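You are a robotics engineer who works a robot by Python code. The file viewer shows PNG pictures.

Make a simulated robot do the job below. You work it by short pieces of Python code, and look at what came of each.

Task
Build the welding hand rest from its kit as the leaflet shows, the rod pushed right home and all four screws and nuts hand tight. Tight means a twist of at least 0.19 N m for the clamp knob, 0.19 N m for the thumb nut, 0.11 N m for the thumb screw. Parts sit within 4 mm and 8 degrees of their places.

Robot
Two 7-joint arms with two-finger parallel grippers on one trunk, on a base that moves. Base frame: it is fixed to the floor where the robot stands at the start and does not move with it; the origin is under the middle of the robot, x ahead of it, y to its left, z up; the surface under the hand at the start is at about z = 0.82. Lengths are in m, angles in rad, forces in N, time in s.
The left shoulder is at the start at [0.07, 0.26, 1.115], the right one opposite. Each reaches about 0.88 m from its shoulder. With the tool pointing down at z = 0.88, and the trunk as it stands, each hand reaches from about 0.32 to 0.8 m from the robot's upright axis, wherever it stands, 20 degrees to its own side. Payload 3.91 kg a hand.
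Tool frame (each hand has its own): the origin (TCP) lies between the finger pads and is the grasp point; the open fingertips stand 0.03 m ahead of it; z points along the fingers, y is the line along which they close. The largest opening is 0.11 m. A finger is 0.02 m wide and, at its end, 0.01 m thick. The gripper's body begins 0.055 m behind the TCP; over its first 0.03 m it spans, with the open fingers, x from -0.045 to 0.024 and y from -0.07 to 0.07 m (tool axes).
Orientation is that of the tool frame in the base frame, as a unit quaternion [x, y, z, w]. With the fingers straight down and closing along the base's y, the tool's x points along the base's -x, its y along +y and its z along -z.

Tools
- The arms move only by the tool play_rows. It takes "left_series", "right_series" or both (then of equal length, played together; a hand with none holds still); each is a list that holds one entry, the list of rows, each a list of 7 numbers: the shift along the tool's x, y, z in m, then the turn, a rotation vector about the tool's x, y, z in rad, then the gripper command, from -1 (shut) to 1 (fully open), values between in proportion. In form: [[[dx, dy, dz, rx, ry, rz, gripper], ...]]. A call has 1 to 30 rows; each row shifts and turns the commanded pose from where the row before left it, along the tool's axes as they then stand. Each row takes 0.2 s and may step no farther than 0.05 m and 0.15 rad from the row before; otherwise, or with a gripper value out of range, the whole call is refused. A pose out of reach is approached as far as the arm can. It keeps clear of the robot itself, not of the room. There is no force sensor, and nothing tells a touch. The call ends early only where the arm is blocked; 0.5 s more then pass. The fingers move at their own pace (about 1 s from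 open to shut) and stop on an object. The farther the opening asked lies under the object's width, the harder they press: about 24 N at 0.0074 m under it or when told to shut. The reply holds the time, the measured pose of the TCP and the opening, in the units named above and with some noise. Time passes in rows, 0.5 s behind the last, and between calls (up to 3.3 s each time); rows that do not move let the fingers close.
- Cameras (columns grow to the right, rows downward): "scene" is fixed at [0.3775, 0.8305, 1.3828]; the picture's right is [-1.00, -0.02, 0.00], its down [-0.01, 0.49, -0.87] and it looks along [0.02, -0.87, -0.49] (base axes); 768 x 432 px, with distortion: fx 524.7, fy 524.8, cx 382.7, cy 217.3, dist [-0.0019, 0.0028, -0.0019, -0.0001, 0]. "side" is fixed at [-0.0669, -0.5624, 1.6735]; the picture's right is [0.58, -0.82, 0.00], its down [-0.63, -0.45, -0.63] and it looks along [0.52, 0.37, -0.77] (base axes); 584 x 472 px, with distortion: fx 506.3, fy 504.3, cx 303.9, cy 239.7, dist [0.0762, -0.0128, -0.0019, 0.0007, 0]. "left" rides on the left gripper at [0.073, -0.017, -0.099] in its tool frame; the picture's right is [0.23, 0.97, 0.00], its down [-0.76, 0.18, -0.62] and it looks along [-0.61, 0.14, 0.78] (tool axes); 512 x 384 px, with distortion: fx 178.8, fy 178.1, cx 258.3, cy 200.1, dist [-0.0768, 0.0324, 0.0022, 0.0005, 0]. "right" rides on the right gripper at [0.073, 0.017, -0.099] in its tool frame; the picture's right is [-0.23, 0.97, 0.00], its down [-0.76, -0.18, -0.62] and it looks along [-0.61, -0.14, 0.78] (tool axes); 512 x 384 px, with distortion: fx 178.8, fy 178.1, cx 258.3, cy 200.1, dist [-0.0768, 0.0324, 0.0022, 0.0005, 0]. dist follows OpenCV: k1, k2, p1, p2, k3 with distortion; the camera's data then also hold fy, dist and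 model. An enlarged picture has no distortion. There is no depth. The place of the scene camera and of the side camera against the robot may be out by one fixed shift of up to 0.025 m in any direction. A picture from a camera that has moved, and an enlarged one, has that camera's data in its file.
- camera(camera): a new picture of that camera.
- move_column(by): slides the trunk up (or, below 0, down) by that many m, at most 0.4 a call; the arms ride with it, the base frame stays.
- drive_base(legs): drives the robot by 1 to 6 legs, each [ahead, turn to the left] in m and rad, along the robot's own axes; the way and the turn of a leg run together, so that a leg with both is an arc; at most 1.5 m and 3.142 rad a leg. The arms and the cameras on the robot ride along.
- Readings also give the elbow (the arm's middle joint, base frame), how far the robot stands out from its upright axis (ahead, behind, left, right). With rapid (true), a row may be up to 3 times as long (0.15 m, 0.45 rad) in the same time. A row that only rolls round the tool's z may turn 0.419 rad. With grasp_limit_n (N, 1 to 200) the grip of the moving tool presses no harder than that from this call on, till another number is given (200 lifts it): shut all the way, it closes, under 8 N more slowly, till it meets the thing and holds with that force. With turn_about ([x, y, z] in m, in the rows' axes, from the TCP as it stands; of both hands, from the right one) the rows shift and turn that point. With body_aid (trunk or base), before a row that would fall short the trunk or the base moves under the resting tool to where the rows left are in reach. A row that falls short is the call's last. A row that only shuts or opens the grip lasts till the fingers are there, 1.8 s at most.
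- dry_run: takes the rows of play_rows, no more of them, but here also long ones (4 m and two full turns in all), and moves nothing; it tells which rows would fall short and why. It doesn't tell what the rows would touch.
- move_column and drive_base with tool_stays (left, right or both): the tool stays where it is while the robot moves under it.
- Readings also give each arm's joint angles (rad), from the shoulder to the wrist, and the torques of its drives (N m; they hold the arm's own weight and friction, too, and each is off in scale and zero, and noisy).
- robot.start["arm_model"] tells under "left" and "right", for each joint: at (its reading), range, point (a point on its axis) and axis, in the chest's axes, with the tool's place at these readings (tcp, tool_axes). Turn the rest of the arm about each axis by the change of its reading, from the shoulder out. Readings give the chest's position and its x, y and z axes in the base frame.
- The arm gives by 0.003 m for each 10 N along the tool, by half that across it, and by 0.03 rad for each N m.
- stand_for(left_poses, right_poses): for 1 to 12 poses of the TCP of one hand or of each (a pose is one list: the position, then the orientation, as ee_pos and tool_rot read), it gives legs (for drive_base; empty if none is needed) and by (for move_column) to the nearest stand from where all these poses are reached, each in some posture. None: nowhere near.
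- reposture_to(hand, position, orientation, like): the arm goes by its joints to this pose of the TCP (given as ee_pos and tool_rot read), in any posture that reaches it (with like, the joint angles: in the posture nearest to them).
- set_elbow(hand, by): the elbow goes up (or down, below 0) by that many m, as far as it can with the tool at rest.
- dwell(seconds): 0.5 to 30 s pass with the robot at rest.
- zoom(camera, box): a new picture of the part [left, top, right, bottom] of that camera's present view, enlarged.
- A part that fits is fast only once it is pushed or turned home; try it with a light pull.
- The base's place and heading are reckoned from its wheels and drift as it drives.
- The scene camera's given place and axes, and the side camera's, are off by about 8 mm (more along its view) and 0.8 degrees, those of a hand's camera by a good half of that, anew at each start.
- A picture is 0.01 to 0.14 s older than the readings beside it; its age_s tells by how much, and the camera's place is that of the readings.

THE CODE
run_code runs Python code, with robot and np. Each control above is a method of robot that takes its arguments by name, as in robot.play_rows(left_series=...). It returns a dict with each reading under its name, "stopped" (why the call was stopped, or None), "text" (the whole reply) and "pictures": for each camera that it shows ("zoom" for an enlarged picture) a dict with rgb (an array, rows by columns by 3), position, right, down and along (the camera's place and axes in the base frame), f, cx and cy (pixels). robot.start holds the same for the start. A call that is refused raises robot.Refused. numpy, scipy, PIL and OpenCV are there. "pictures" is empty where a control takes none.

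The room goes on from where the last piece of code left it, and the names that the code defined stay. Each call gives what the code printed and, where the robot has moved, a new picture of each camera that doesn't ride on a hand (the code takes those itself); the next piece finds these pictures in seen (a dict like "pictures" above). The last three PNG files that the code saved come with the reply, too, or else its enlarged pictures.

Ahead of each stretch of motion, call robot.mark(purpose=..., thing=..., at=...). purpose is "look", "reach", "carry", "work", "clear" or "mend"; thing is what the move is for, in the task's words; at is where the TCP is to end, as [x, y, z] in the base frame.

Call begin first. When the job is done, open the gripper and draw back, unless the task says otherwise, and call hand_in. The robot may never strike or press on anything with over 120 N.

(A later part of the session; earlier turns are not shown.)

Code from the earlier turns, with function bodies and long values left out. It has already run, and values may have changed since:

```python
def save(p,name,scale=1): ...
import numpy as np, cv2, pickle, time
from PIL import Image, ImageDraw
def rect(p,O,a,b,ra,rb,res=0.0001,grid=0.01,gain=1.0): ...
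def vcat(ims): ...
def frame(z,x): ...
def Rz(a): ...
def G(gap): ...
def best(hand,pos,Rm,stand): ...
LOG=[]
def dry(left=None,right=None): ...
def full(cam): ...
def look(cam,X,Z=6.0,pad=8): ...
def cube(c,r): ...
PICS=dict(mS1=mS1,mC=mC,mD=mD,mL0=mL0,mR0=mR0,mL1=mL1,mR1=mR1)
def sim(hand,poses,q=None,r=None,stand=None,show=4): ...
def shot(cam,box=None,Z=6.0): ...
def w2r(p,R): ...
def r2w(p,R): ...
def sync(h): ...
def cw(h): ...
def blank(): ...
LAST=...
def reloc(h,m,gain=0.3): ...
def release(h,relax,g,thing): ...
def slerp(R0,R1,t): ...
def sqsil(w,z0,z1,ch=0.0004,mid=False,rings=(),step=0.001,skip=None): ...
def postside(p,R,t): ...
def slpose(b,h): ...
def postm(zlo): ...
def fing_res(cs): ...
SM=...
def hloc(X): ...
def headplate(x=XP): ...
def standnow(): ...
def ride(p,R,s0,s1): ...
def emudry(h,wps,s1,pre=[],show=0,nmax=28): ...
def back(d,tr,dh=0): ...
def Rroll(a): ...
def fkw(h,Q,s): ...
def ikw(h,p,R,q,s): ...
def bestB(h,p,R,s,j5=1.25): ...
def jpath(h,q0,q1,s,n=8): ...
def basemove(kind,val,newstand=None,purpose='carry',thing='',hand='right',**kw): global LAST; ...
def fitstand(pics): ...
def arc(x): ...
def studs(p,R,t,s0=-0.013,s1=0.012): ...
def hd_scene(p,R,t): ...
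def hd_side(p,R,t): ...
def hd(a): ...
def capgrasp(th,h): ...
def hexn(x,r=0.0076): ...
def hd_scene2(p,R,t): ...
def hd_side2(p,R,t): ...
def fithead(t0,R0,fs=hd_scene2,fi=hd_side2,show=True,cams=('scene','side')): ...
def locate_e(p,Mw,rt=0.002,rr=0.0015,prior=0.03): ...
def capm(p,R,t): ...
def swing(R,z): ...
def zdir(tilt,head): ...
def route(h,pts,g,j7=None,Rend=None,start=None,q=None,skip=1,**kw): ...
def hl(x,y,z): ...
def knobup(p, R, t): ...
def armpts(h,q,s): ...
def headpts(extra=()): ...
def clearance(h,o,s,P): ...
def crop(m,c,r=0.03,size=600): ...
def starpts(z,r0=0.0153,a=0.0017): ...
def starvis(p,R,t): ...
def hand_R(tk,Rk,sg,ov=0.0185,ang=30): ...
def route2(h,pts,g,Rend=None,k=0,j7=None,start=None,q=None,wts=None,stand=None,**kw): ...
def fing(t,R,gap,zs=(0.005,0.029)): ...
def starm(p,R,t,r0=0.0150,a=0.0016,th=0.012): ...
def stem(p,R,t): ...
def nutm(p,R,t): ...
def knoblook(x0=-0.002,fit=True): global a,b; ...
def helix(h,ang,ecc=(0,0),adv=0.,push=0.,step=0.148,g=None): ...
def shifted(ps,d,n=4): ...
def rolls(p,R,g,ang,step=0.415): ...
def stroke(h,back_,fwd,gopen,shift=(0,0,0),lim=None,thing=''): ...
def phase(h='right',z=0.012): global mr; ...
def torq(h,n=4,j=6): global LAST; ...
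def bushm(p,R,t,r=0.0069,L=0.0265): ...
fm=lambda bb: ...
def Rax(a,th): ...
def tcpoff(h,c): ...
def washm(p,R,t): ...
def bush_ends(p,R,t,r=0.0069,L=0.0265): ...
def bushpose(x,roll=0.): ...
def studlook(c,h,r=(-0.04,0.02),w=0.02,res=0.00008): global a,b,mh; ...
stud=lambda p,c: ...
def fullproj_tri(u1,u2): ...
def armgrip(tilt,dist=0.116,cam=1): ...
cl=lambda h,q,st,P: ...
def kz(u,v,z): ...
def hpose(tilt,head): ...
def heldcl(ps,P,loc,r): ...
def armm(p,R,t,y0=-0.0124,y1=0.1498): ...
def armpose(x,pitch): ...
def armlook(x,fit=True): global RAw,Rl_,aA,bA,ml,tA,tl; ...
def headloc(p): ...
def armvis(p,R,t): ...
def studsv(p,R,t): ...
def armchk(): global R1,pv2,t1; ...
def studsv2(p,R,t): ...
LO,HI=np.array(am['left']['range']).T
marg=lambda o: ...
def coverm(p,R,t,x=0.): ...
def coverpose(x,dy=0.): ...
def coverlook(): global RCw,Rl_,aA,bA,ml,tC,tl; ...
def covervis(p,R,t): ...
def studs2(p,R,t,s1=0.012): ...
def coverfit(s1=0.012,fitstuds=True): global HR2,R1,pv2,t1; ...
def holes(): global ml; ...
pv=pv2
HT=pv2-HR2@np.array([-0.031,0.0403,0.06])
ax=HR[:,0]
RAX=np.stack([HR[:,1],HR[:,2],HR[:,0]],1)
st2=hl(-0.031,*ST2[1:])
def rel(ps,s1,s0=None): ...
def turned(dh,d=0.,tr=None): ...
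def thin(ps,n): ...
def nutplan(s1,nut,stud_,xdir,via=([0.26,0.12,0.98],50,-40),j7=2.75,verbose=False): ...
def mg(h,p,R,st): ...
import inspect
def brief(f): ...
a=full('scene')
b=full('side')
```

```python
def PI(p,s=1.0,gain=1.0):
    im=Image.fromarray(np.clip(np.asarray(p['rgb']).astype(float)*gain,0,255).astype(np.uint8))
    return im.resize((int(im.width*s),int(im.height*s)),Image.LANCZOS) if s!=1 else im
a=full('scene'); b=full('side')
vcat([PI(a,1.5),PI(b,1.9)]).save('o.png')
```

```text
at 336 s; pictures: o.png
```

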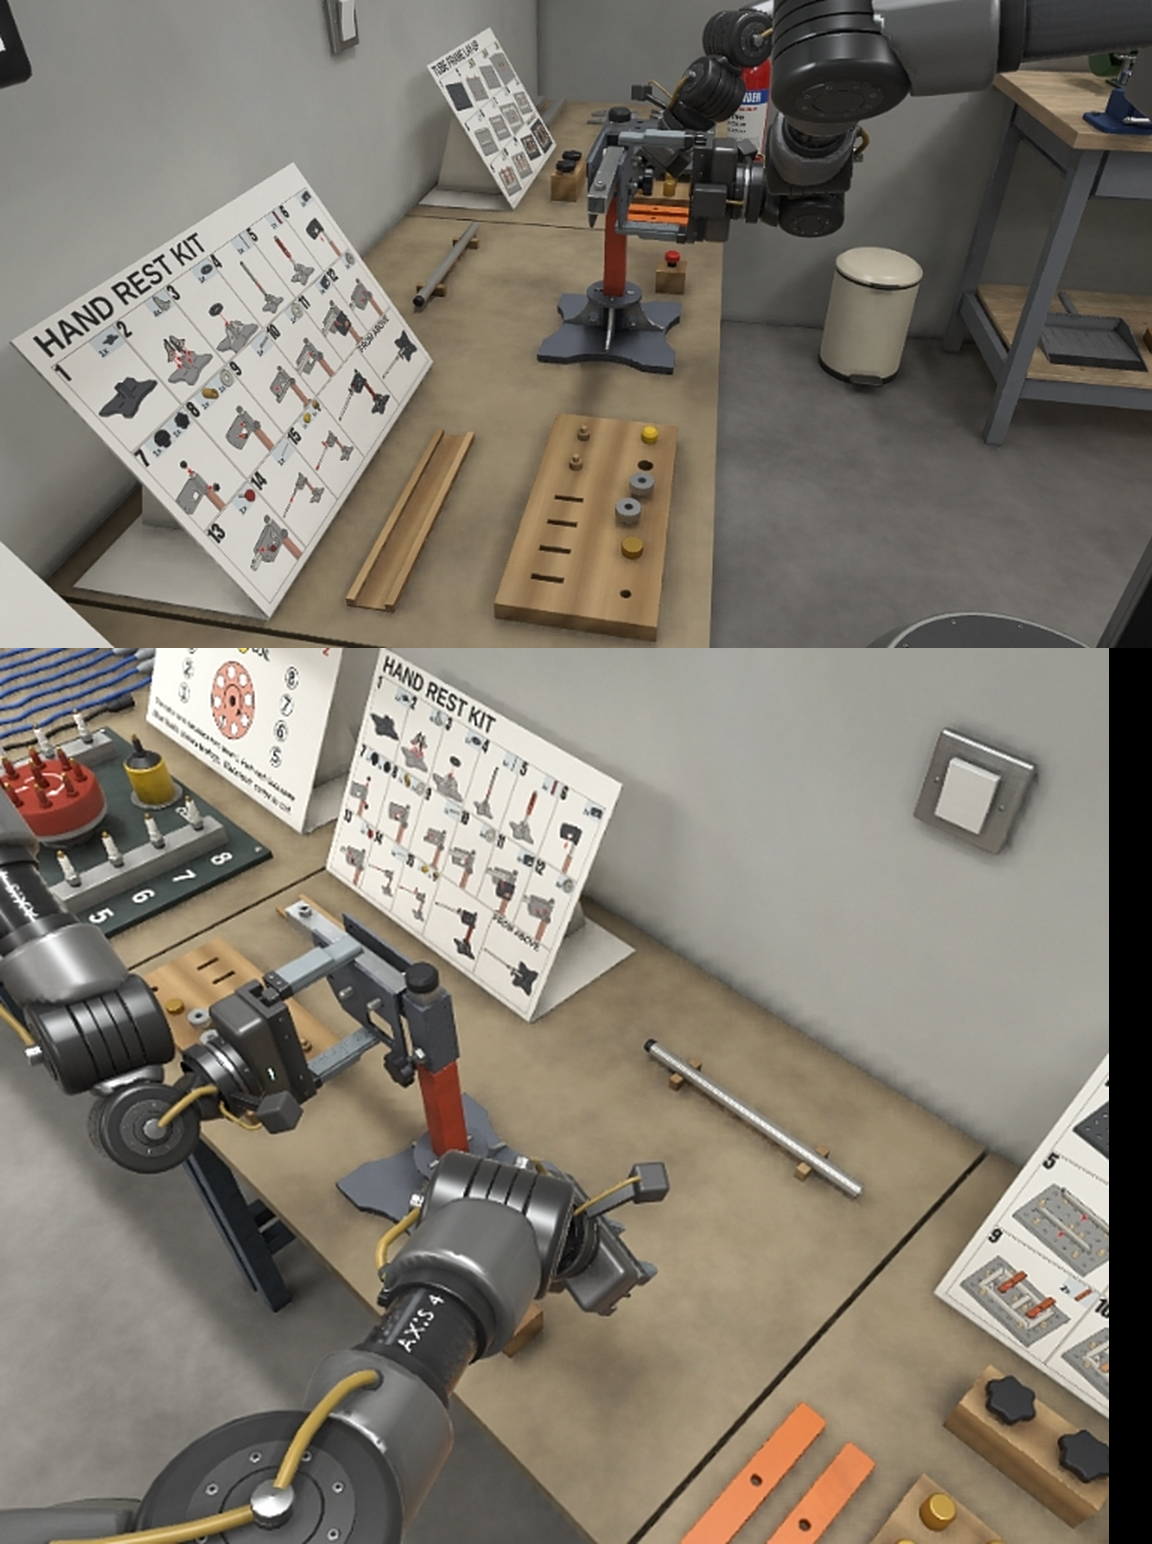

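```python
print(ax, pv, st2, HT)
Rv=frame([0,0,-1],[1,0,0]); Rl=frame(ax,[0,0,1])
n1=SM['nut1']+[0,0,0.0165]; n2=SM['nut2']+[0,0,0.0165]
def pvT(c): return c-ax*0.025
def bestroll(h,p,z,st):
    out=None
    for a in np.arange(0,6.28,1.57):
        R=frame(z,[0,0,1] if abs(z[2])<0.9 else [1,0,0])@Rz(a)
        b=best(h,*w2r(p,R),st)
        if b is not None and b[1] is not None and (out is None or b[0]>out[0]): out=b
    return out
for dh,d,tr in [(0.58,0.05,0.225),(0.58,0.05,0.17),(0.58,0.05,0.28),(0.7,0.0,0.225),(0.7,0.03,0.225),(0.7,0.06,0.225),(0.8,0.0,0.225),(0.8,0.03,0.225)]:
    st=turned(dh,d,tr)
    print(dh,d,tr,np.round(st,3))
    for nm,p,z in [('n1',n1,np.array([0,0,-1.])),('n2',n2,np.array([0,0,-1.])),('piv',pvT(pv),ax),('st2',pvT(st2),ax)]:
        print('   ',nm,fm(bestroll('right',p,z,st)))
blank()
```

```text
[ 0.9866 -0.163  -0.0033] [ 0.3167 -0.09    1.0874] [ 0.3239 -0.0459  1.0703] [ 0.3404 -0.1355  1.0278]
0.58 0.05 0.225 [-0.258  0.104  0.24   0.225]
    n1 (0.26, [1.27, -0.14, -1.84, 0.64, -1.2, -0.0, 1.07])
    n2 (0.16, [0.94, -0.24, -0.39, 0.45, -0.82, -1.33, -1.67])
    piv (0.24, [0.0, 0.3, -0.63, 2.27, 1.22, -0.44, 1.19])
    st2 (0.35, [-0.02, 0.11, -0.55, 2.16, 1.06, -0.35, 2.75])
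0.58 0.05 0.17 [-0.258  0.104  0.24   0.17 ]
    n1 (0.31, [1.45, -0.09, -2.02, 0.92, -1.15, 0.16, 1.32])
    n2 (0.17, [1.1, -0.24, -0.47, 0.37, -1.22, -1.24, -1.27])
    piv (0.11, [-0.07, -0.27, -0.0, 2.4, 0.47, -0.6, -2.14])
    st2 (0.21, [0.07, 0.08, -0.57, 2.3, 1.17, -0.46, 2.52])
0.58 0.05 0.28 [-0.258  0.104  0.24   0.28 ]
    n1 (0.25, [0.87, -0.16, -0.53, 0.48, -0.91, -1.18, -1.55])
    n2 (0.09, [0.9, -0.31, -0.33, 0.3, -0.22, -1.23, 2.47])
    piv (0.4, [-0.1, 0.28, -0.56, 2.11, 1.06, -0.32, -0.18])
    st2 (0.51, [-0.09, 0.11, -0.5, 2.0, 0.96, -0.22, -0.22])
0.7 0.0 0.225 [-0.307  0.092  0.36   0.225]
    n1 (0.35, [0.92, -0.05, -0.3, 0.55, -1.08, -1.34, -3.05])
    n2 (0.25, [1.0, -0.15, -0.29, 0.35, -0.63, -1.3, -1.88])
    piv (0.3, [-0.02, 0.29, -0.43, 2.22, 1.13, -0.48, -1.89])
    st2 (0.4, [0.01, 0.15, -0.41, 2.11, 1.05, -0.39, -0.34])
0.7 0.03 0.225 [-0.279  0.103  0.36   0.225]
    n1 (0.44, [1.38, 0.03, -2.09, 0.9, -1.03, 0.16, -1.81])
    n2 (0.3, [1.01, -0.1, -0.48, 0.41, -1.09, -1.17, -2.94])
    piv (0.21, [-0.07, 0.35, -0.51, 2.3, 1.23, -0.45, -1.92])
    st2 (0.32, [-0.06, 0.17, -0.44, 2.19, 1.09, -0.36, 2.77])
0.7 0.06 0.225 [-0.251  0.113  0.36   0.225]
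    n1 (0.46, [1.4, 0.1, -2.1, 1.12, -1.01, 0.08, 1.46])
    n2 (0.37, [1.34, -0.03, -2.02, 0.81, -1.09, 0.13, 2.87])
    piv (0.15, [-0.25, -0.24, 0.19, 2.37, 0.31, -0.43, -1.9])
    st2 (0.24, [-0.13, 0.18, -0.47, 2.27, 1.12, -0.33, 2.74])
0.8 0.0 0.225 [-0.307  0.092  0.46   0.225]
    n1 (0.45, [1.39, 0.14, -2.11, 0.9, -1.01, 0.19, -0.23])
    n2 (0.39, [0.95, -0.01, -0.28, 0.49, -1.01, -1.31, -1.5])
    piv (0.23, [-0.1, 0.37, -0.39, 2.28, 1.23, -0.47, 2.83])
    st2 (0.33, [-0.06, 0.21, -0.37, 2.18, 1.13, -0.39, 2.8])
0.8 0.03 0.225 [-0.28   0.106  0.46   0.225]
    n1 (0.45, [1.41, 0.21, -2.11, 1.12, -0.98, 0.1, -1.69])
    n2 (0.44, [1.38, 0.07, -2.11, 0.84, -1.02, 0.2, 1.35])
    piv (0.16, [-0.21, -0.22, 0.29, 2.35, 0.33, -0.45, -1.87])
    st2 (0.25, [-0.12, 0.26, -0.43, 2.26, 1.21, -0.36, 2.78])
at 336 s; pictures: z.png
```

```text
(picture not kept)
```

```python
a=look('scene',cube((SM['nut1']+SM['nut2'])/2,0.04))
im1=PI(a,1.0,1.2)
print(im1.size)
b=shot('scene',[120,150,290,400])
print(b['rgb'].shape)
im1.save('a.png')
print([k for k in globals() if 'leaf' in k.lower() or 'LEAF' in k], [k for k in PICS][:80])
PI(b,1.0).save('b.png')
```

```text
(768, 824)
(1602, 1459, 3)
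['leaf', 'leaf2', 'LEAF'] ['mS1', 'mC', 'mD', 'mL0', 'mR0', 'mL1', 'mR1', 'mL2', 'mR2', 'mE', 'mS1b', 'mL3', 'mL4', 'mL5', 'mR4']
at 336 s; pictures: a.png, b.png
```

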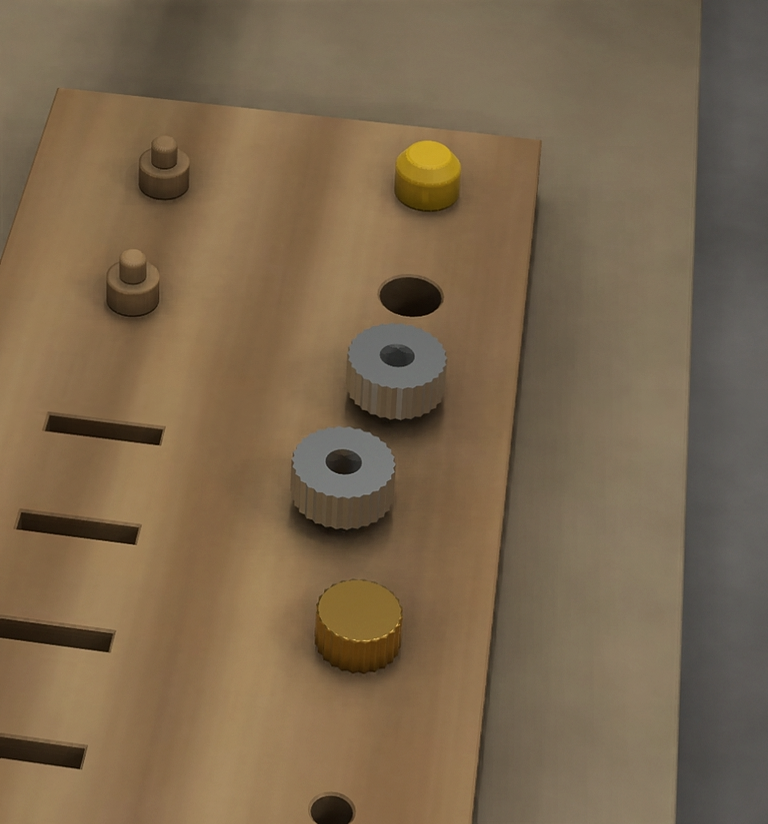

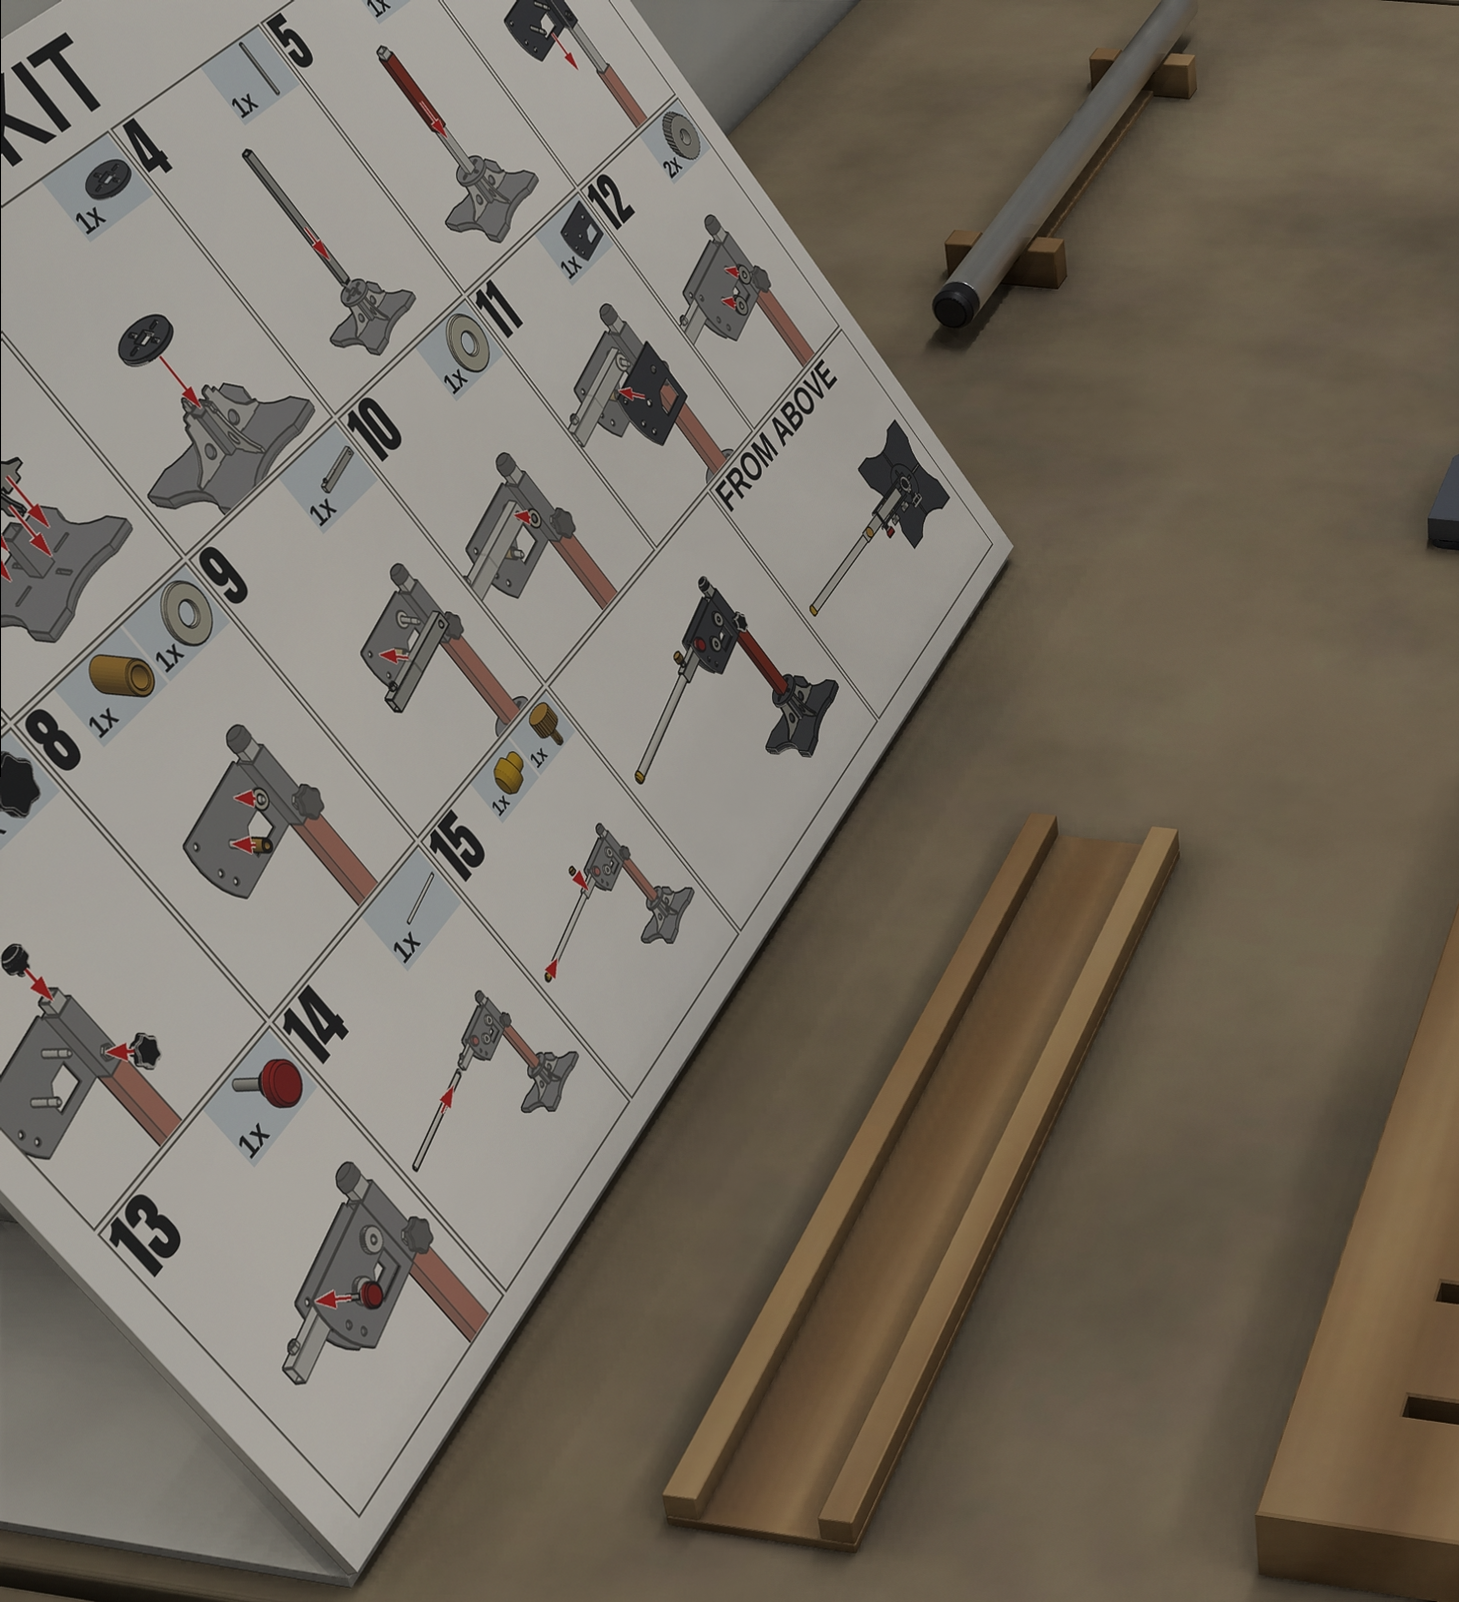

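```python
last=None
for i,(r,c) in enumerate(LOG):
    q=np.array(r['right_joint angles'])
    if last is None or np.abs(q[:6]-last[:6]).max()>0.15:
        A=np.array(r['chest axes']); cp=r['chest position']
        if i>len(LOG)-130: print(i,np.round(q,2),np.round(c['right'][0],3),'st',np.round([cp[0],cp[1],np.arctan2(A[0,1],A[0,0]),cp[2]-1.1137],2))
        last=q
print(len(LOG))
print(brief(thin))
am=robot.start['arm_model']['right']; print(am.keys() if hasattr(am,'keys') else am)
blank()
```

```text
0 [ 1.84  0.67 -2.18  1.95 -1.09  0.04 -0.62] [ 0.316 -0.426  0.958] st [-0.05  0.01 -0.32  0.15]
27 [ 1.54  0.63 -2.14  1.72 -0.99 -0.11 -0.77] [ 0.324 -0.43   0.851] st [-0.05  0.01 -0.32  0.16]
29 [ 0.83  0.72 -1.21  1.95 -0.39  0.48  0.94] [ 0.337 -0.155  1.042] st [-0.05  0.01 -0.32  0.15]
31 [ 0.77  0.68 -1.3   1.78 -0.35  0.59  0.77] [ 0.337 -0.156  0.971] st [-0.05  0.01 -0.32  0.15]
35 [ 1.59  0.26 -1.88  1.22 -1.29  0.12  2.39] [ 0.474 -0.345  0.94 ] st [-0.05  0.01 -0.32  0.16]
41 [ 1.46  0.2  -2.    1.08 -1.12  0.11  2.34] [ 0.474 -0.345  0.856] st [-0.05  0.01 -0.32  0.16]
44 [ 1.74  0.41 -2.43  1.84  0.88 -1.19  1.48] [ 0.565 -0.34   1.135] st [-0.05  0.01 -0.32  0.15]
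45 [ 1.48  0.14 -2.25  1.66  1.22 -1.3   1.02] [ 0.324 -0.135  1.177] st [-0.3   0.09 -0.33  0.23]
47 [ 1.12  0.14 -2.06  1.41  1.24 -1.    0.86] [ 0.322 -0.133  1.069] st [-0.3   0.09 -0.33  0.23]
49 [ 1.28  0.51 -1.1   1.14 -1.22 -0.58  1.87] [ 0.302 -0.403  1.06 ] st [-0.3   0.09 -0.33  0.23]
65 [ 0.94  0.3  -1.83  1.26  0.5   0.47 -2.06] [ 0.231 -0.014  0.991] st [-0.31  0.09 -0.33  0.23]
69 [ 0.69  0.19 -1.54  1.57  1.18 -0.63 -2.72] [ 0.269 -0.125  1.046] st [-0.31  0.09 -0.33  0.23]
72 [ 0.3  -0.03 -0.78  1.6   0.62 -0.32  0.06] [ 0.287 -0.127  1.049] st [-0.3   0.09 -0.33  0.23]
73 [ 0.23 -0.13 -0.6   1.6   0.47 -0.28  2.74] [ 0.288 -0.126  1.046] st [-0.31  0.09 -0.33  0.23]
82 [ 0.8   0.4  -0.82  1.19 -0.45 -0.8   1.03] [ 0.324 -0.359  0.937] st [-0.3   0.09 -0.33  0.23]
83 [ 0.88  0.18 -0.92  0.56 -0.23 -0.43  0.85] [ 0.678 -0.473  0.852] st [ 0.01 -0.01 -0.33  0.23]
85 [ 0.8   0.4  -0.84  1.18 -0.44 -0.8   1.02] [ 0.642 -0.466  0.937] st [ 0.01 -0.01 -0.33  0.23]
86 [ 1.44  0.11 -1.6   1.65 -1.   -0.85 -0.35] [ 0.289 -0.046  1.087] st [-0.31  0.09 -0.33  0.23]
88 [ 1.45  0.07 -1.61  1.42 -0.86 -0.71 -0.55] [ 0.344 -0.056  1.088] st [-0.31  0.09 -0.33  0.23]
91 [ 1.32  0.45 -1.68  1.16 -0.73 -0.45 -0.97] [ 0.312 -0.364  0.96 ] st [-0.31  0.09 -0.33  0.23]
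123
np .unique + NULL|self np .round + NULL|self np .linspace + NULL|self 0 len + NULL ps C1 1 {-} n 1 {+} C3 C1 .astype + NULL|self int C1 1 None binary_sli C1 =idx, idx; get_iter i swap build_list(0) swap get_iter for_iter =i, ps; i [] list_appen jump_backw end_for pop_top swap =i; RET swap pop_top swap =i; reraise
dict_keys(['at', 'range', 'point', 'axis', 'slides', 'tcp', 'tool_axes'])
at 336 s; pictures: z.png
```

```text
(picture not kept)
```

```python
for h in ['left','right']:
    am=robot.start['arm_model'][h]
    T=np.array(am['tool_axes']); t=np.array(am['tcp'])
    print(h,np.round(am['at'],2))
    for j in range(7):
        print(j+1,np.round(T@(np.array(am['point'][j])-t),3),np.round(T@np.array(am['axis'][j]),2),np.round(am['point'][j],3))
print(brief(armpts))
pL,RL=cw('left')
c=pL-RL[:,2]*0.17
a=look('scene',cube(c,0.13),Z=4.0); b=look('side',cube(c,0.13),Z=4.0)
rect(a,pL,RL[:,2],np.array([0,0,1.]),(-0.36,0.04),(-0.13,0.2),res=0.0004,grid=0.02,gain=1.6).save('a.png')
PI(b,0.8,1.4).save('b.png')
```

```text
left [ 2.37  0.4  -1.52  2.12 -1.46  0.82 -2.92]
1 [0.294 0.056 0.023] [ 0. -1. -0.] [0.07  0.188 0.   ]
2 [0.294 0.129 0.023] [ 0.72  0.   -0.7 ] [0.07 0.26 0.  ]
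3 [ 0.221  0.173 -0.053] [ 0.64 -0.39  0.66] [0.143 0.304 0.075]
4 [ 0.044  0.246 -0.238] [-0.73 -0.05  0.68] [0.319 0.378 0.261]
5 [ 0.055  0.012 -0.243] [0.67 0.15 0.73] [0.308 0.144 0.266]
6 [-0.    0.   -0.19] [-0.22  0.98 -0.  ] [0.364 0.132 0.213]
7 [ 0.     0.    -0.135] [ 0.  0. -1.] [0.364 0.132 0.158]
right [ 2.31  0.63 -2.16  1.59 -1.46  0.57  2.39]
1 [ 0.467  0.163 -0.057] [ 0. -1. -0.] [ 0.07  -0.188  0.   ]
2 [ 0.467  0.091 -0.057] [-0.67 -0.    0.74] [ 0.07 -0.26  0.  ]
3 [ 0.399  0.024 -0.119] [-0.6  -0.59 -0.54] [ 0.138 -0.327  0.062]
4 [ 0.218 -0.112 -0.26 ] [ 0.32  0.45 -0.84] [ 0.319 -0.462  0.203]
5 [ 0.031  0.029 -0.255] [-0.61 -0.58 -0.54] [ 0.506 -0.322  0.198]
6 [ 0.    0.   -0.19] [-0.69  0.73  0.  ] [ 0.536 -0.351  0.133]
7 [ 0.     0.    -0.135] [0. 0. 1.] [ 0.536 -0.351  0.078]
fkw + NULL h, q s C3 unpack_seq(3) =p, R; =pts, p; 0 [] R 0 [] pts 0 [] =pts, R; =p; build_list(0) =out; pts 1 [] pts 3 [] 0.075 0.065 build_tupl(4) pts 3 [] pts 4 [] 0.07 0.05 build_tupl(4) pts 4 [] pts 5 [] 0.055 0.05 build_tupl(4) pts 5 [] p, R None None build_slic(2) 2 build_tupl(2) [] 0.1 {*} {-} 0.05 0.045 build_tupl(4) build_tupl(4) get_iter for_iter unpack_seq(4) =a, b; =r0, r1; np .linspace + NULL|self 0 1 8 C3 get_iter for_iter =t, out; .append + NULL|self build_list(0) a, b a {-} t {*} {+} list_exten r0, r1 r0 {-} t {*} {+} list_appen C1 pop_top jump_backw end_for pop_top jump_backw end_for pop_top (-0.05, 0, 0.05) get_iter for_iter =y, out; .append + NULL|self build_list(0) p, R 0 y -0.08 build_list(3) {@} {+} list_exten 0.032 list_appen C1 pop_top jump_backw end_for pop_top out .append + NULL|self build_list(0) p, R build_list(0) (-0.03, 0, -0.08) list_exten {@} {+} list_exten 0.028 list_appen C1 pop_top out .append + NULL|self build_list(0) p, R 0.078 h 'left'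 {bool(==)} pop_jump_i -0.017 jump_forwa 0.017 -0.105 build_list(3) {@} {+} list_exten 0.026 list_appen C1 pop_top out .append + NULL|self build_list(0) p, R build_list(0) (0.045, 0, -0.125) list_exten {@} {+} list_exten 0.02 list_appen C1 pop_top np .array + NULL|self out C1 RET
at 336 s; pictures: a.png, b.png
```

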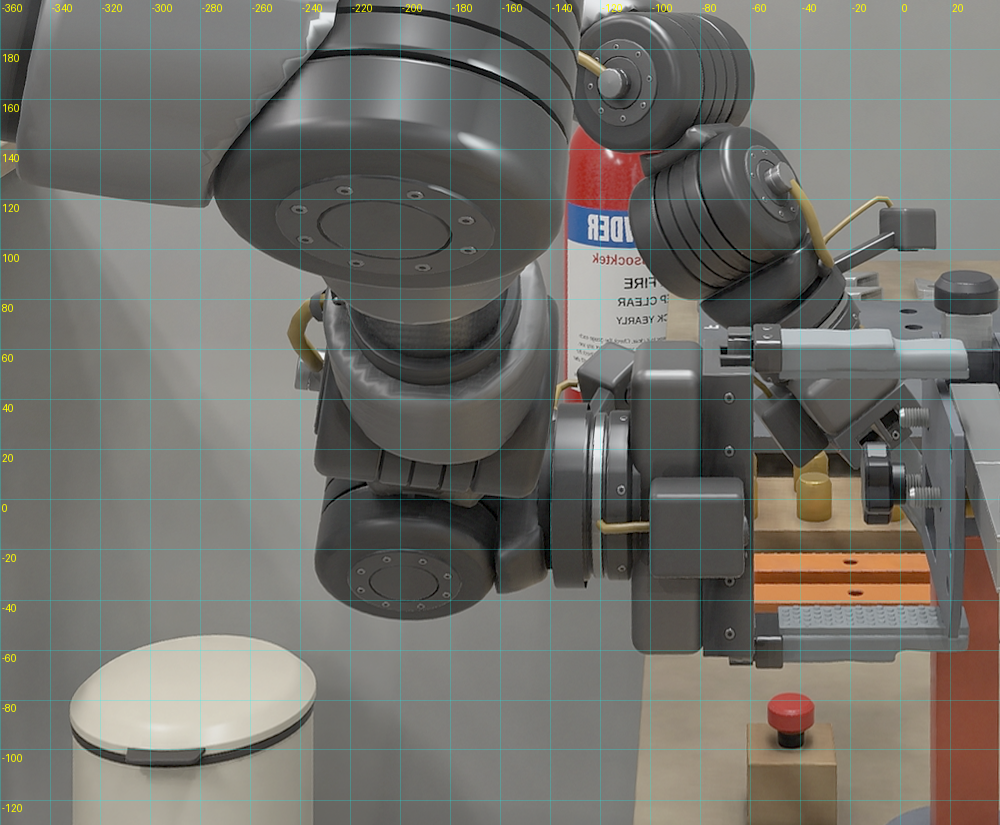

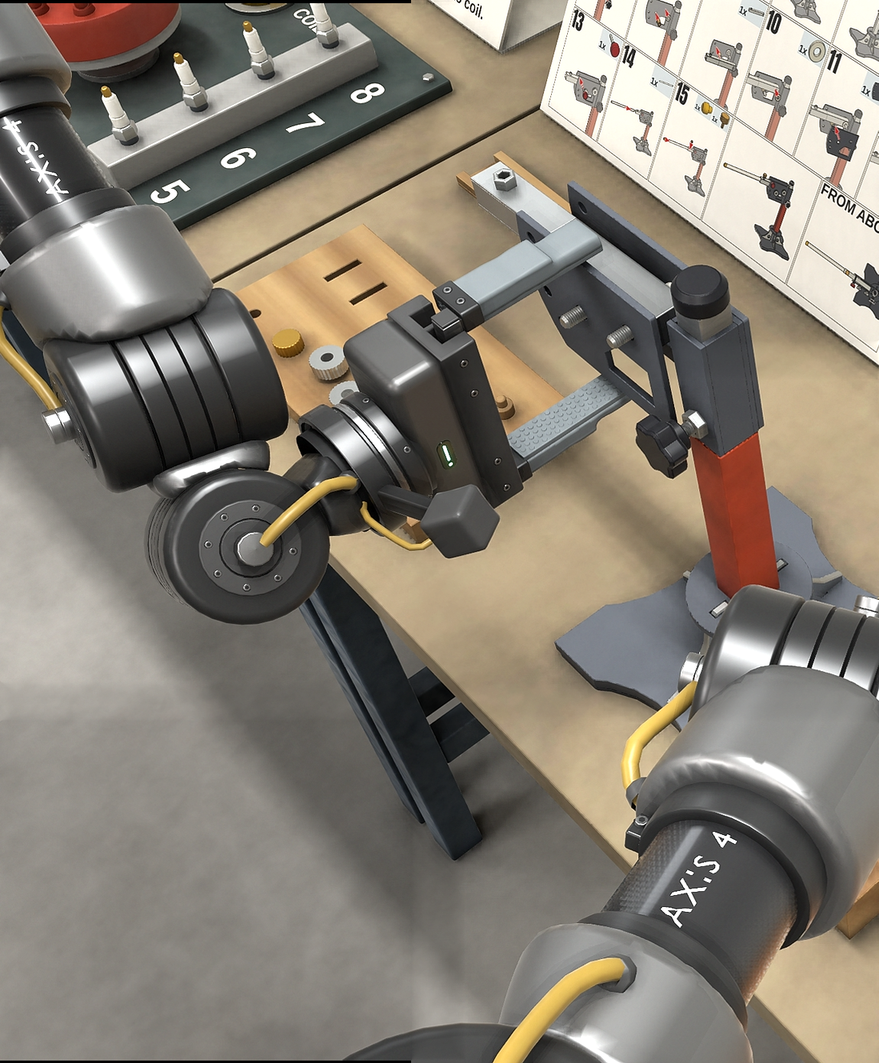

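```python
sB=standnow().copy()
def ridew(p,R,s0,s1):
    # world pose after a ride from s0 to s1
    pr,Rr=w2r(p,R); (p1,R1,_),=rel([(pr,Rr,0)],s0,s1); return r2w(p1,R1)
dn=np.array([0,0,-1.])
pR,RR=cw('right')
R1p=np.array([0.109,-0.22,0.96]); R1z=zdir(20,-30)
psA=route2('right',[(R1p,R1z,0)],G(36))
R1=r2w(psA[-1][0],psA[-1][1])
oA=sim('right',psA,show=0); print(np.round(oA[-1,:7],2))
def seqC(sC,camhead=60,j7=-2.7,tgt=None,nn=n1):
    tgt=pv if tgt is None else tgt
    p,R=ridew(*R1,sB,sC)
    Rp=frame(dn,[np.cos(np.radians(camhead)),np.sin(np.radians(camhead)),0])
    a=route2('right',[(nn+[0,0,0.035],dn,0.02),(nn,dn,0)],G(36),Rend=Rp,start=(p,R,G(36)),wts=[1,0])
    oa=sim('right',a,q=oA[-1,:7],stand=sC,show=0)
    b=route2('right',[(nn+[0,0,0.03],dn,0.015),(np.array([0.25,0.10,0.98]),zdir(45,5),0.08),(tgt-ax*0.08,ax,0.03),(tgt-ax*0.035,ax,0)],-1.0,j7=j7,start=(nn,Rp,-1.0),q=oa[-1,:7],stand=sC,wts=[0,1,1,0])
    ob=sim('right',b,q=oa[-1,:7],stand=sC,show=0)
    return a,b,oa,ob
for dh,tr in [(0.66,0.225),(0.74,0.225),(0.74,0.26),(0.82,0.26)]:
    sC=turned(dh,0,tr)
    a,b,oa,ob=seqC(sC)
    print(dh,tr,'pick',np.round(oa[-1,:8],2),'put',np.round(ob[-1,:8],2),'x',np.round(RAX.T@b[-1][1][:,0],2),len(a),len(b))
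    c=rolls(b[-1][0],b[-1][1],-1.0,5.39)
    full_=thin(psA,2)+rel(thin(a,4)+thin(b,12)+thin(c,6),sC)
    print('   ',dry(right=full_)[:400])
blank()
```

```text
[ 1.36  0.38 -1.74  1.91 -1.46 -0.61  0.07]
0.66 0.225 pick [ 1.28 -0.24 -2.26  0.28 -1.07  0.47 -1.54  0.  ] put [ 0.61  0.83 -0.87  2.27 -1.46 -2.   -2.7  31.91] x [ 0.74 -0.67  0.01] 11 19
    right hand would fall short: row 13, 14, 15, 16, 17, 18, 19, 20, 21, 22, 23, 24 (row 13: joint 3, 5 at its end (1 is at the shoulder); short by 0.029 m and 0.14 rad; another posture of the arm reaches the last pose; with body_aid the robot looks for a place from which the rows are in reach)
0.74 0.225 pick [ 1.31  0.02 -1.92  0.64 -1.15  0.11 -1.51  0.  ] put [ 0.42  0.88 -0.65  2.35 -1.46 -2.   -2.7  34.06] x [ 0.78 -0.62  0.01] 10 19
    right hand would fall short: row 14, 15, 16, 17, 18, 19, 20, 21, 22, 23, 24 (row 14: joint 5, 6 at its end (1 is at the shoulder); short by 0.008 m and 0.052 rad; another posture of the arm reaches the last pose; with body_aid the robot looks for a place from which the rows are in reach)
0.74 0.26 pick [ 1.23 -0.08 -2.02  0.41 -1.08  0.23 -1.59  0.  ] put [ 0.53  0.92 -0.88  2.25 -1.46 -2.   -2.7  44.97] x [ 0.66 -0.75  0.01] 10 20
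    right hand would fall short: row 14, 15, 16, 17, 18, 19, 20, 21, 22, 23, 24 (row 14: joint 6 at its end (1 is at the shoulder); short by 0.014 m and 0.07 rad; another posture of the arm reaches the last pose; with body_aid the robot looks for a place from which the rows are in reach)
0.82 0.26 pick [ 1.25  0.14 -1.9   0.73 -1.09  0.06 -1.47  0.  ] put [ 0.31  0.96 -0.63  2.33 -1.46 -2.   -2.7  47.65] x [ 0.69 -0.72  0.01] 10 20
    right hand would fall short: row 14, 15, 16, 17, 18, 19, 20, 21, 22, 23, 24 (row 14: joint 6 at its end (1 is at the shoulder); short by 0.024 m and 0.122 rad; another posture of the arm reaches the last pose; with body_aid the robot looks for a place from which the rows are in reach)
at 336 s; pictures: scene, side, z.png
```

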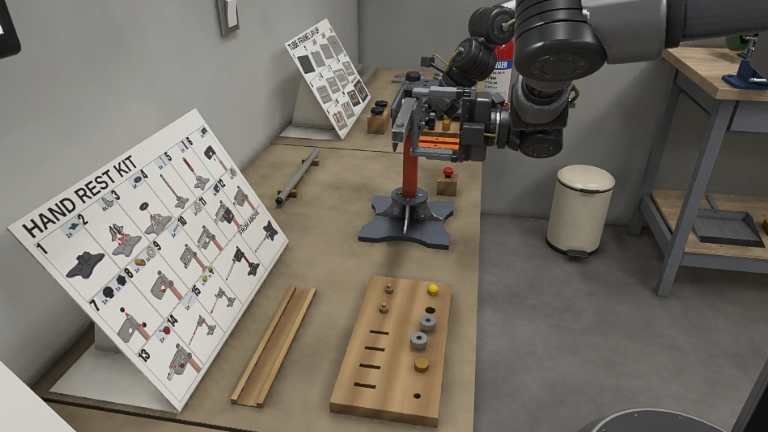

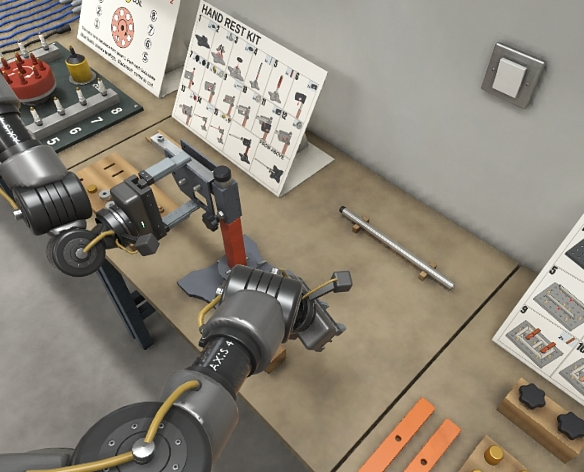

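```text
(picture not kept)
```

```python
print(robot.start['arm_model']['right']['slides'])
import re
m=re.findall(r'[^.]*(?:column|trunk)[^.]*\.',LAST['text']); print(m[:3]); print([k for k in LAST.keys()])
def seqC2(dh,t1,t2,via,camhead=60,j7=-2.7,tgt=None,nn=n1,d=0.0):
    tgt=pv if tgt is None else tgt
    s1=turned(dh,d,t1); s2=turned(dh,d,t2)
    p,R=ridew(*R1,sB,s1)
    Rp=frame(dn,[np.cos(np.radians(camhead)),np.sin(np.radians(camhead)),0])
    a=route2('right',[(nn+[0,0,0.035],dn,0.02),(nn,dn,0)],G(36),Rend=Rp,start=(p,R,G(36)),wts=[1,0])
    oa=sim('right',a,q=oA[-1,:7],stand=s1,show=0)
    st=(nn+[0,0,t2-t1],Rp,-1.0)
    b=route2('right',via+[(tgt-ax*0.08,ax,0.03),(tgt-ax*0.035,ax,0)],-1.0,j7=j7,start=st,q=oa[-1,:7],stand=s2,wts=[1]*(len(via)+1)+[0])
    ob=sim('right',b,q=oa[-1,:7],stand=s2,show=0)
    c=rolls(b[-1][0],b[-1][1],-1.0,5.39)
    oc=sim('right',c,q=ob[-1,:7],stand=s2,show=0)
    full_=thin(psA,2)+rel(thin(a,4),s1)+rel(thin(b,12)+thin(c,6),s2)
    print(dh,t1,t2,'pick',np.round(oa[-1,:8],2),'\n   put',np.round(ob[-1,:8],2),'x',np.round(RAX.T@b[-1][1][:,0],2),len(a),len(b),'\n   end',np.round(oc[-1,:8],2))
    print('   ',dry(right=full_)[:300])
    return a,b,c,oa,ob,oc
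for dh,t1,t2 in [(0.74,0.225,0.34),(0.70,0.2,0.38)]:
    for via in [[(np.array([0.30,0.16,1.09]),zdir(80,45),0.08)],[(np.array([0.32,0.17,1.12]),zdir(100,40),0.08)]]:
        seqC2(dh,t1,t2,via)
blank()
```

```text
[False, False, False, False, False, False, False]
['094]\ntrunk travel left (down, up): [-0.']
['stopped', 'text', 'clock', 'left_ee_pos', 'left_tool_rot', 'left_finger_gap', 'left_joint angles', 'left_joint torques', 'left_elbow', 'right_ee_pos', 'right_tool_rot', 'right_finger_gap', 'right_joint angles', 'right_joint torques', 'right_elbow', "left joints allow a turn about the tool's z of", 'trunk travel left (down, up)', 'robot x, y, heading', 'stands out', 'chest position', 'chest axes', 'pictures']
0.74 0.225 0.34 pick [ 1.31  0.02 -1.92  0.64 -1.15  0.11 -1.51  0.  ] 
   put [-0.    0.51 -0.82  1.87  1.42 -0.33 -2.7   0.  ] x [-0.32  0.95 -0.  ] 10 22 
   end [-0.19  0.24 -0.34  1.92  0.97 -0.19  2.58  0.  ]
    every row is in reach
0.74 0.225 0.34 pick [ 1.31  0.02 -1.92  0.64 -1.15  0.11 -1.51  0.  ] 
   put [-0.    0.51 -0.82  1.87  1.42 -0.33 -2.7   0.  ] x [-0.32  0.95 -0.  ] 10 24 
   end [-0.18  0.24 -0.34  1.92  0.97 -0.19  2.58  0.  ]
    every row is in reach
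0.7 0.2 0.38 pick [ 1.35 -0.03 -1.92  0.62 -1.19  0.14 -1.53  0.  ] 
   put [ 0.06  0.48 -0.93  1.68  1.42 -0.31 -2.7   0.  ] x [-0.16  0.99 -0.  ] 10 22 
   end [-0.18  0.14 -0.26  1.76  0.81 -0.06  2.47  0.  ]
    every row is in reach
0.7 0.2 0.38 pick [ 1.35 -0.03 -1.92  0.62 -1.19  0.14 -1.53  0.  ] 
   put [ 0.06  0.48 -0.92  1.68  1.41 -0.31 -2.7   0.  ] x [-0.17  0.99 -0.  ] 10 23 
   end [-0.18  0.13 -0.25  1.76  0.8  -0.05  2.47  0.  ]
    every row is in reach
at 336 s; pictures: scene, side, z.png
```

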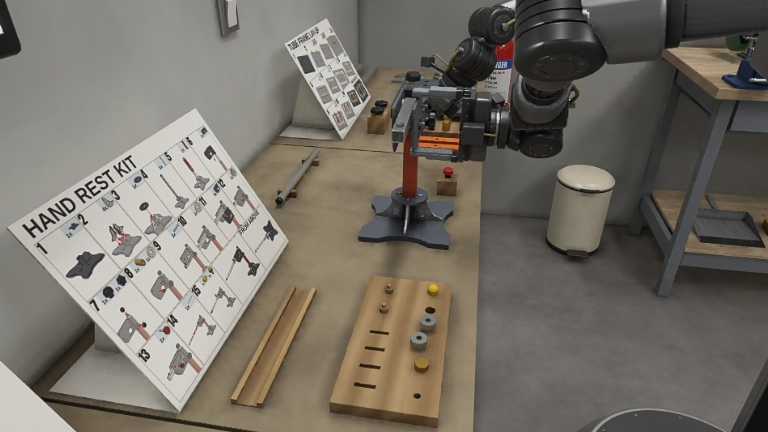

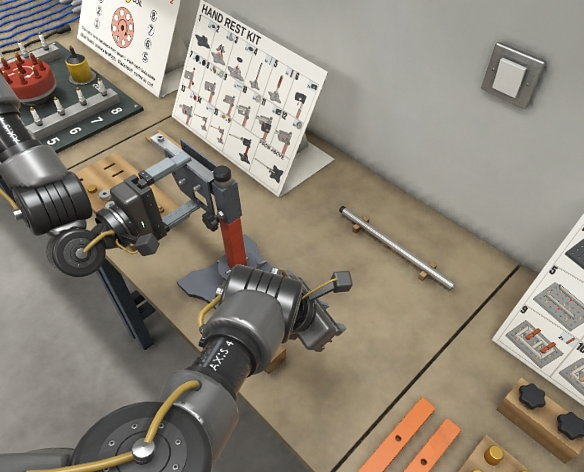

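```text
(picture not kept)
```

```python
print(LAST['trunk travel left (down, up)'],LAST['stands out'])
def seqC3(dh,t1,t2,camhead=60,j7=-2.7,tgt=None,nn=n1,d=0.0):
    via=[(np.array([0.29,0.16,1.06]),zdir(75,45),0.08)]
    if t2==t1: via=[(nn+[0,0,0.03],dn,0.015)]+via
    return seqC2(dh,t1,t2,via,camhead,j7,tgt,nn,d)
for dh,t1,t2 in [(0.78,0.25,0.25),(0.82,0.28,0.28),(0.9,0.3,0.3)]:
    seqC3(dh,t1,t2); seqC3(dh,t1,t2,tgt=st2,nn=n2)
for dh,t1,t2 in [(0.76,0.21,0.33)]:
    seqC3(dh,t1,t2); seqC3(dh,t1,t2,tgt=st2,nn=n2)
blank()
```

```text
[-0.85, 0.09] [0.757, 0.284, 0.334, 0.472]
0.78 0.25 0.25 pick [ 1.27  0.07 -1.92  0.65 -1.1   0.09 -1.51  0.  ] 
   put [-0.04  0.5  -0.64  2.22  1.44 -0.42 -2.88  0.  ] x [-0.48  0.88 -0.  ] 10 23 
   end [-0.08  0.44 -0.55  2.22  1.34 -0.41  2.51  0.  ]
    every row is in reach
0.78 0.25 0.25 pick [ 1.24 -0.19 -2.56  0.28 -0.84  0.69 -1.26  0.  ] 
   put [  0.7   -0.14   0.38   0.04   1.46   1.2   -2.7  192.06] x [0.43 0.9  0.  ] 10 21 
   end [  0.7   -0.14   0.38   0.04   1.46   1.2    2.69 192.06]
    right hand would fall short: row 13, 14, 15, 16, 17, 18, 19 (row 13: joint 5, 7 at its end (1 is at the shoulder); short by 0.008 m and 0.035 rad; another posture of the arm reaches the last pose; with body_aid the robot looks for a place from which the rows are in reach)
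0.82 0.28 0.28 pick [ 1.21  0.1  -1.94  0.62 -1.05  0.1  -1.51  0.  ] 
   put [-0.11  0.52 -0.63  2.14  1.43 -0.36 -2.75  0.  ] x [-0.48  0.88 -0.  ] 10 23 
   end [-0.18  0.41 -0.46  2.15  1.25 -0.34  2.62  0.  ]
    every row is in reach
0.82 0.28 0.28 pick [ 1.17 -0.17 -2.56  0.2  -0.81  0.7  -1.26  2.29] 
   put [  2.1    1.2   -0.9    0.04  -1.46  -0.38  -2.8  563.44] x [0.49 0.87 0.01] 10 21 
   end [  0.49   0.06   1.11   0.04  -1.46   1.21   0.   177.85]
    right hand would fall short: row 13, 14, 15, 16, 17, 18, 19 (row 13: joint 5, 7 at its end (1 is at the shoulder); short by 0.008 m and 0.035 rad; another posture of the arm reaches the last pose; with body_aid the robot looks for a place from which the rows are in reach)
0.9 0.3 0.3 pick [ 1.18  0.23 -1.9   0.74 -1.01  0.03 -1.46  0.  ] 
   put [-0.22  0.53 -0.55  2.11  1.44 -0.32 -2.7   0.  ] x [-0.45  0.89 -0.  ] 9 23 
   end [-0.29  0.4  -0.35  2.12  1.22 -0.28  2.67  0.  ]
    every row is in reach
0.9 0.3 0.3 pick [ 1.15 -0.04 -2.29  0.26 -0.91  0.49 -1.41  0.  ] 
   put [  0.59  -0.03   0.53   0.04   1.46   1.31  -2.4  173.22] x [0.27 0.96 0.  ] 9 21 
   end [  0.59  -0.03   0.53   0.04   1.46   1.31   2.99 173.22]
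    right hand would fall short: row 14, 15, 16, 17, 18, 19 (row 14: joint 5, 7 at its end (1 is at the shoulder); short by 0.016 m and 0.087 rad; another posture of the arm reaches the last pose; with body_aid the robot looks for a place from which the rows are in reach)
0.76 0.21 0.33 pick [ 1.34  0.09 -1.88  0.77 -1.17  0.07 -1.46  0.  ] 
   put [-0.03  0.51 -0.78  1.92  1.42 -0.33 -2.7   0.  ] x [-0.35  0.94 -0.  ] 10 22 
   end [-0.19  0.28 -0.36  1.96  1.02 -0.22  2.6   0.  ]
    every row is in reach
0.76 0.21 0.33 pick [ 1.31 -0.19 -2.33  0.28 -1.05  0.56 -1.46  0.  ] 
   put [  0.5    0.33  -0.12   0.04   0.19   1.22  -3.   270.45] x [0.53 0.85 0.01] 10 21 
   end [  0.56  -0.14  -0.01   0.04   1.46   0.86   2.69 137.82]
    right hand would fall short: row 14, 15, 16, 17, 18, 19 (row 14: joint 5, 7 at its end (1 is at the shoulder); short by 0.021 m and 0.105 rad; another posture of the arm reaches the last pose; with body_aid the robot looks for a place from which the rows are in reach)
at 336 s; pictures: scene, side, z.png
```

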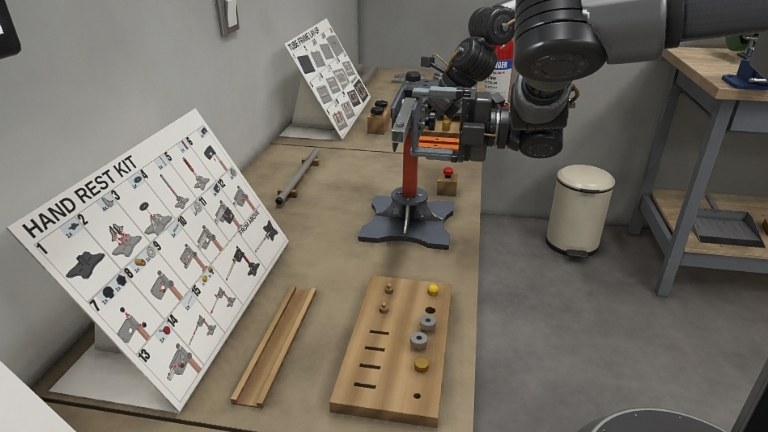

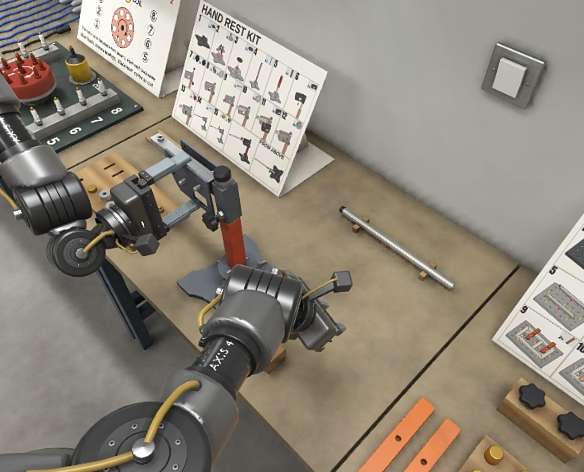

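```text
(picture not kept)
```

```python
for dh,d,t1 in [(0.86,0,0.22),(0.9,0,0.24),(0.96,0,0.25),(0.86,0.025,0.25)]:
    seqC3(dh,t1,t1,d=d); seqC3(dh,t1,t1,tgt=st2,nn=n2,d=d)
blank()
```

```text
0.86 0.22 0.22 pick [ 1.32  0.28 -1.84  0.97 -1.16 -0.02 -1.37  0.  ] 
   put [-0.12  0.5  -0.52  2.36  1.46 -0.43 -3.    1.78] x [-0.48  0.88 -0.  ] 9 23 
   end [-0.11  0.49 -0.51  2.37  1.46 -0.44  2.38  0.  ]
    every row is in reach
0.86 0.22 0.22 pick [ 1.32  0.1  -1.9   0.63 -1.15  0.13 -1.48  0.  ] 
   put [-0.03  0.41 -0.59  2.25  1.46 -0.38 -3.    3.03] x [-0.48  0.88 -0.  ] 9 23 
   end [-0.05  0.36 -0.53  2.26  1.41 -0.38  2.36  0.  ]
    right hand would fall short: row 16, 17 (row 16: joint 5, 7 at its end (1 is at the shoulder); short by 0.026 m and 0.14 rad; another posture of the arm reaches the last pose; with body_aid the robot looks for a place from which the rows are in reach)
0.9 0.24 0.24 pick [ 1.28  0.33 -1.84  0.99 -1.12 -0.04 -1.36  0.  ] 
   put [-0.26  0.34 -0.25  2.32  1.18 -0.4  -2.91  0.  ] x [-0.48  0.88 -0.  ] 9 23 
   end [-0.26  0.35 -0.27  2.32  1.2  -0.4   2.48  0.  ]
    every row is in reach
0.9 0.24 0.24 pick [ 1.28  0.16 -1.9   0.67 -1.12  0.1  -1.47  0.  ] 
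   put [-0.1   0.41 -0.54  2.22  1.44 -0.35 -2.93  0.  ] x [-0.48  0.88 -0.  ] 9 23 
   end [-0.13  0.35 -0.45  2.22  1.34 -0.34  2.45  0.  ]
    every row is in reach
0.96 0.25 0.25 pick [ 1.26  0.43 -1.83  1.07 -1.1  -0.07 -1.33  0.  ] 
   put [-0.28  0.51 -0.42  2.32  1.45 -0.36 -2.85  0.  ] x [-0.48  0.88 -0.  ] 9 23 
   end [-0.28  0.52 -0.43  2.32  1.46 -0.36  2.54  0.  ]
    every row is in reach
0.96 0.25 0.25 pick [ 1.27  0.28 -1.87  0.8  -1.1   0.04 -1.41  0.  ] 
   put [-0.18  0.42 -0.48  2.22  1.44 -0.33 -2.88  0.  ] x [-0.48  0.88 -0.  ] 9 23 
   end [-0.21  0.36 -0.4   2.22  1.35 -0.32  2.5   0.  ]
    every row is in reach
0.86 0.25 0.25 pick [ 1.26  0.31 -1.84  1.05 -1.11 -0.08 -1.33  0.  ] 
   put [-0.22  0.51 -0.54  2.33  1.45 -0.35 -2.88  0.  ] x [-0.48  0.88 -0.  ] 9 23 
   end [-0.21  0.52 -0.55  2.33  1.46 -0.35  2.51  0.  ]
    every row is in reach
0.86 0.25 0.25 pick [ 1.27  0.16 -1.88  0.77 -1.11  0.03 -1.42  0.  ] 
   put [-0.13  0.41 -0.6   2.22  1.44 -0.31 -2.91  0.  ] x [-0.48  0.88 -0.  ] 9 23 
   end [-0.16  0.36 -0.51  2.22  1.35 -0.3   2.48  0.  ]
    every row is in reach
at 336 s; pictures: scene, side, z.png
```

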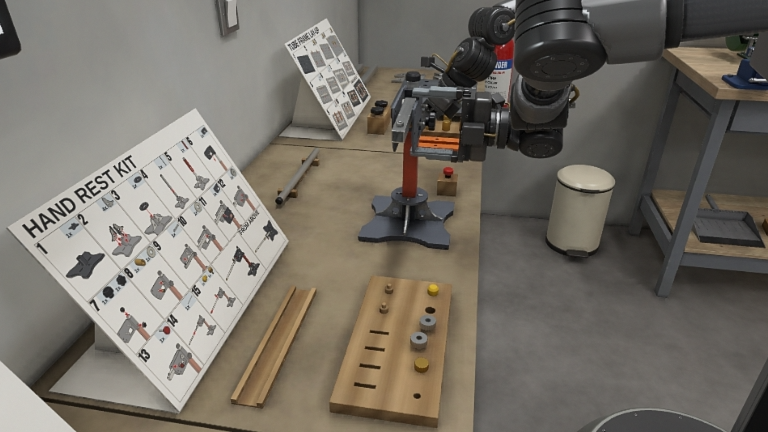

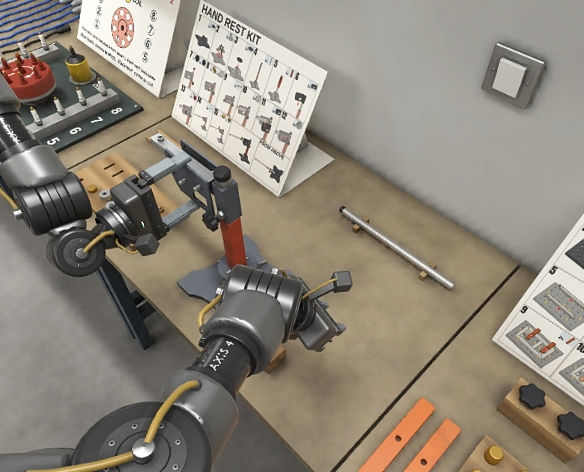

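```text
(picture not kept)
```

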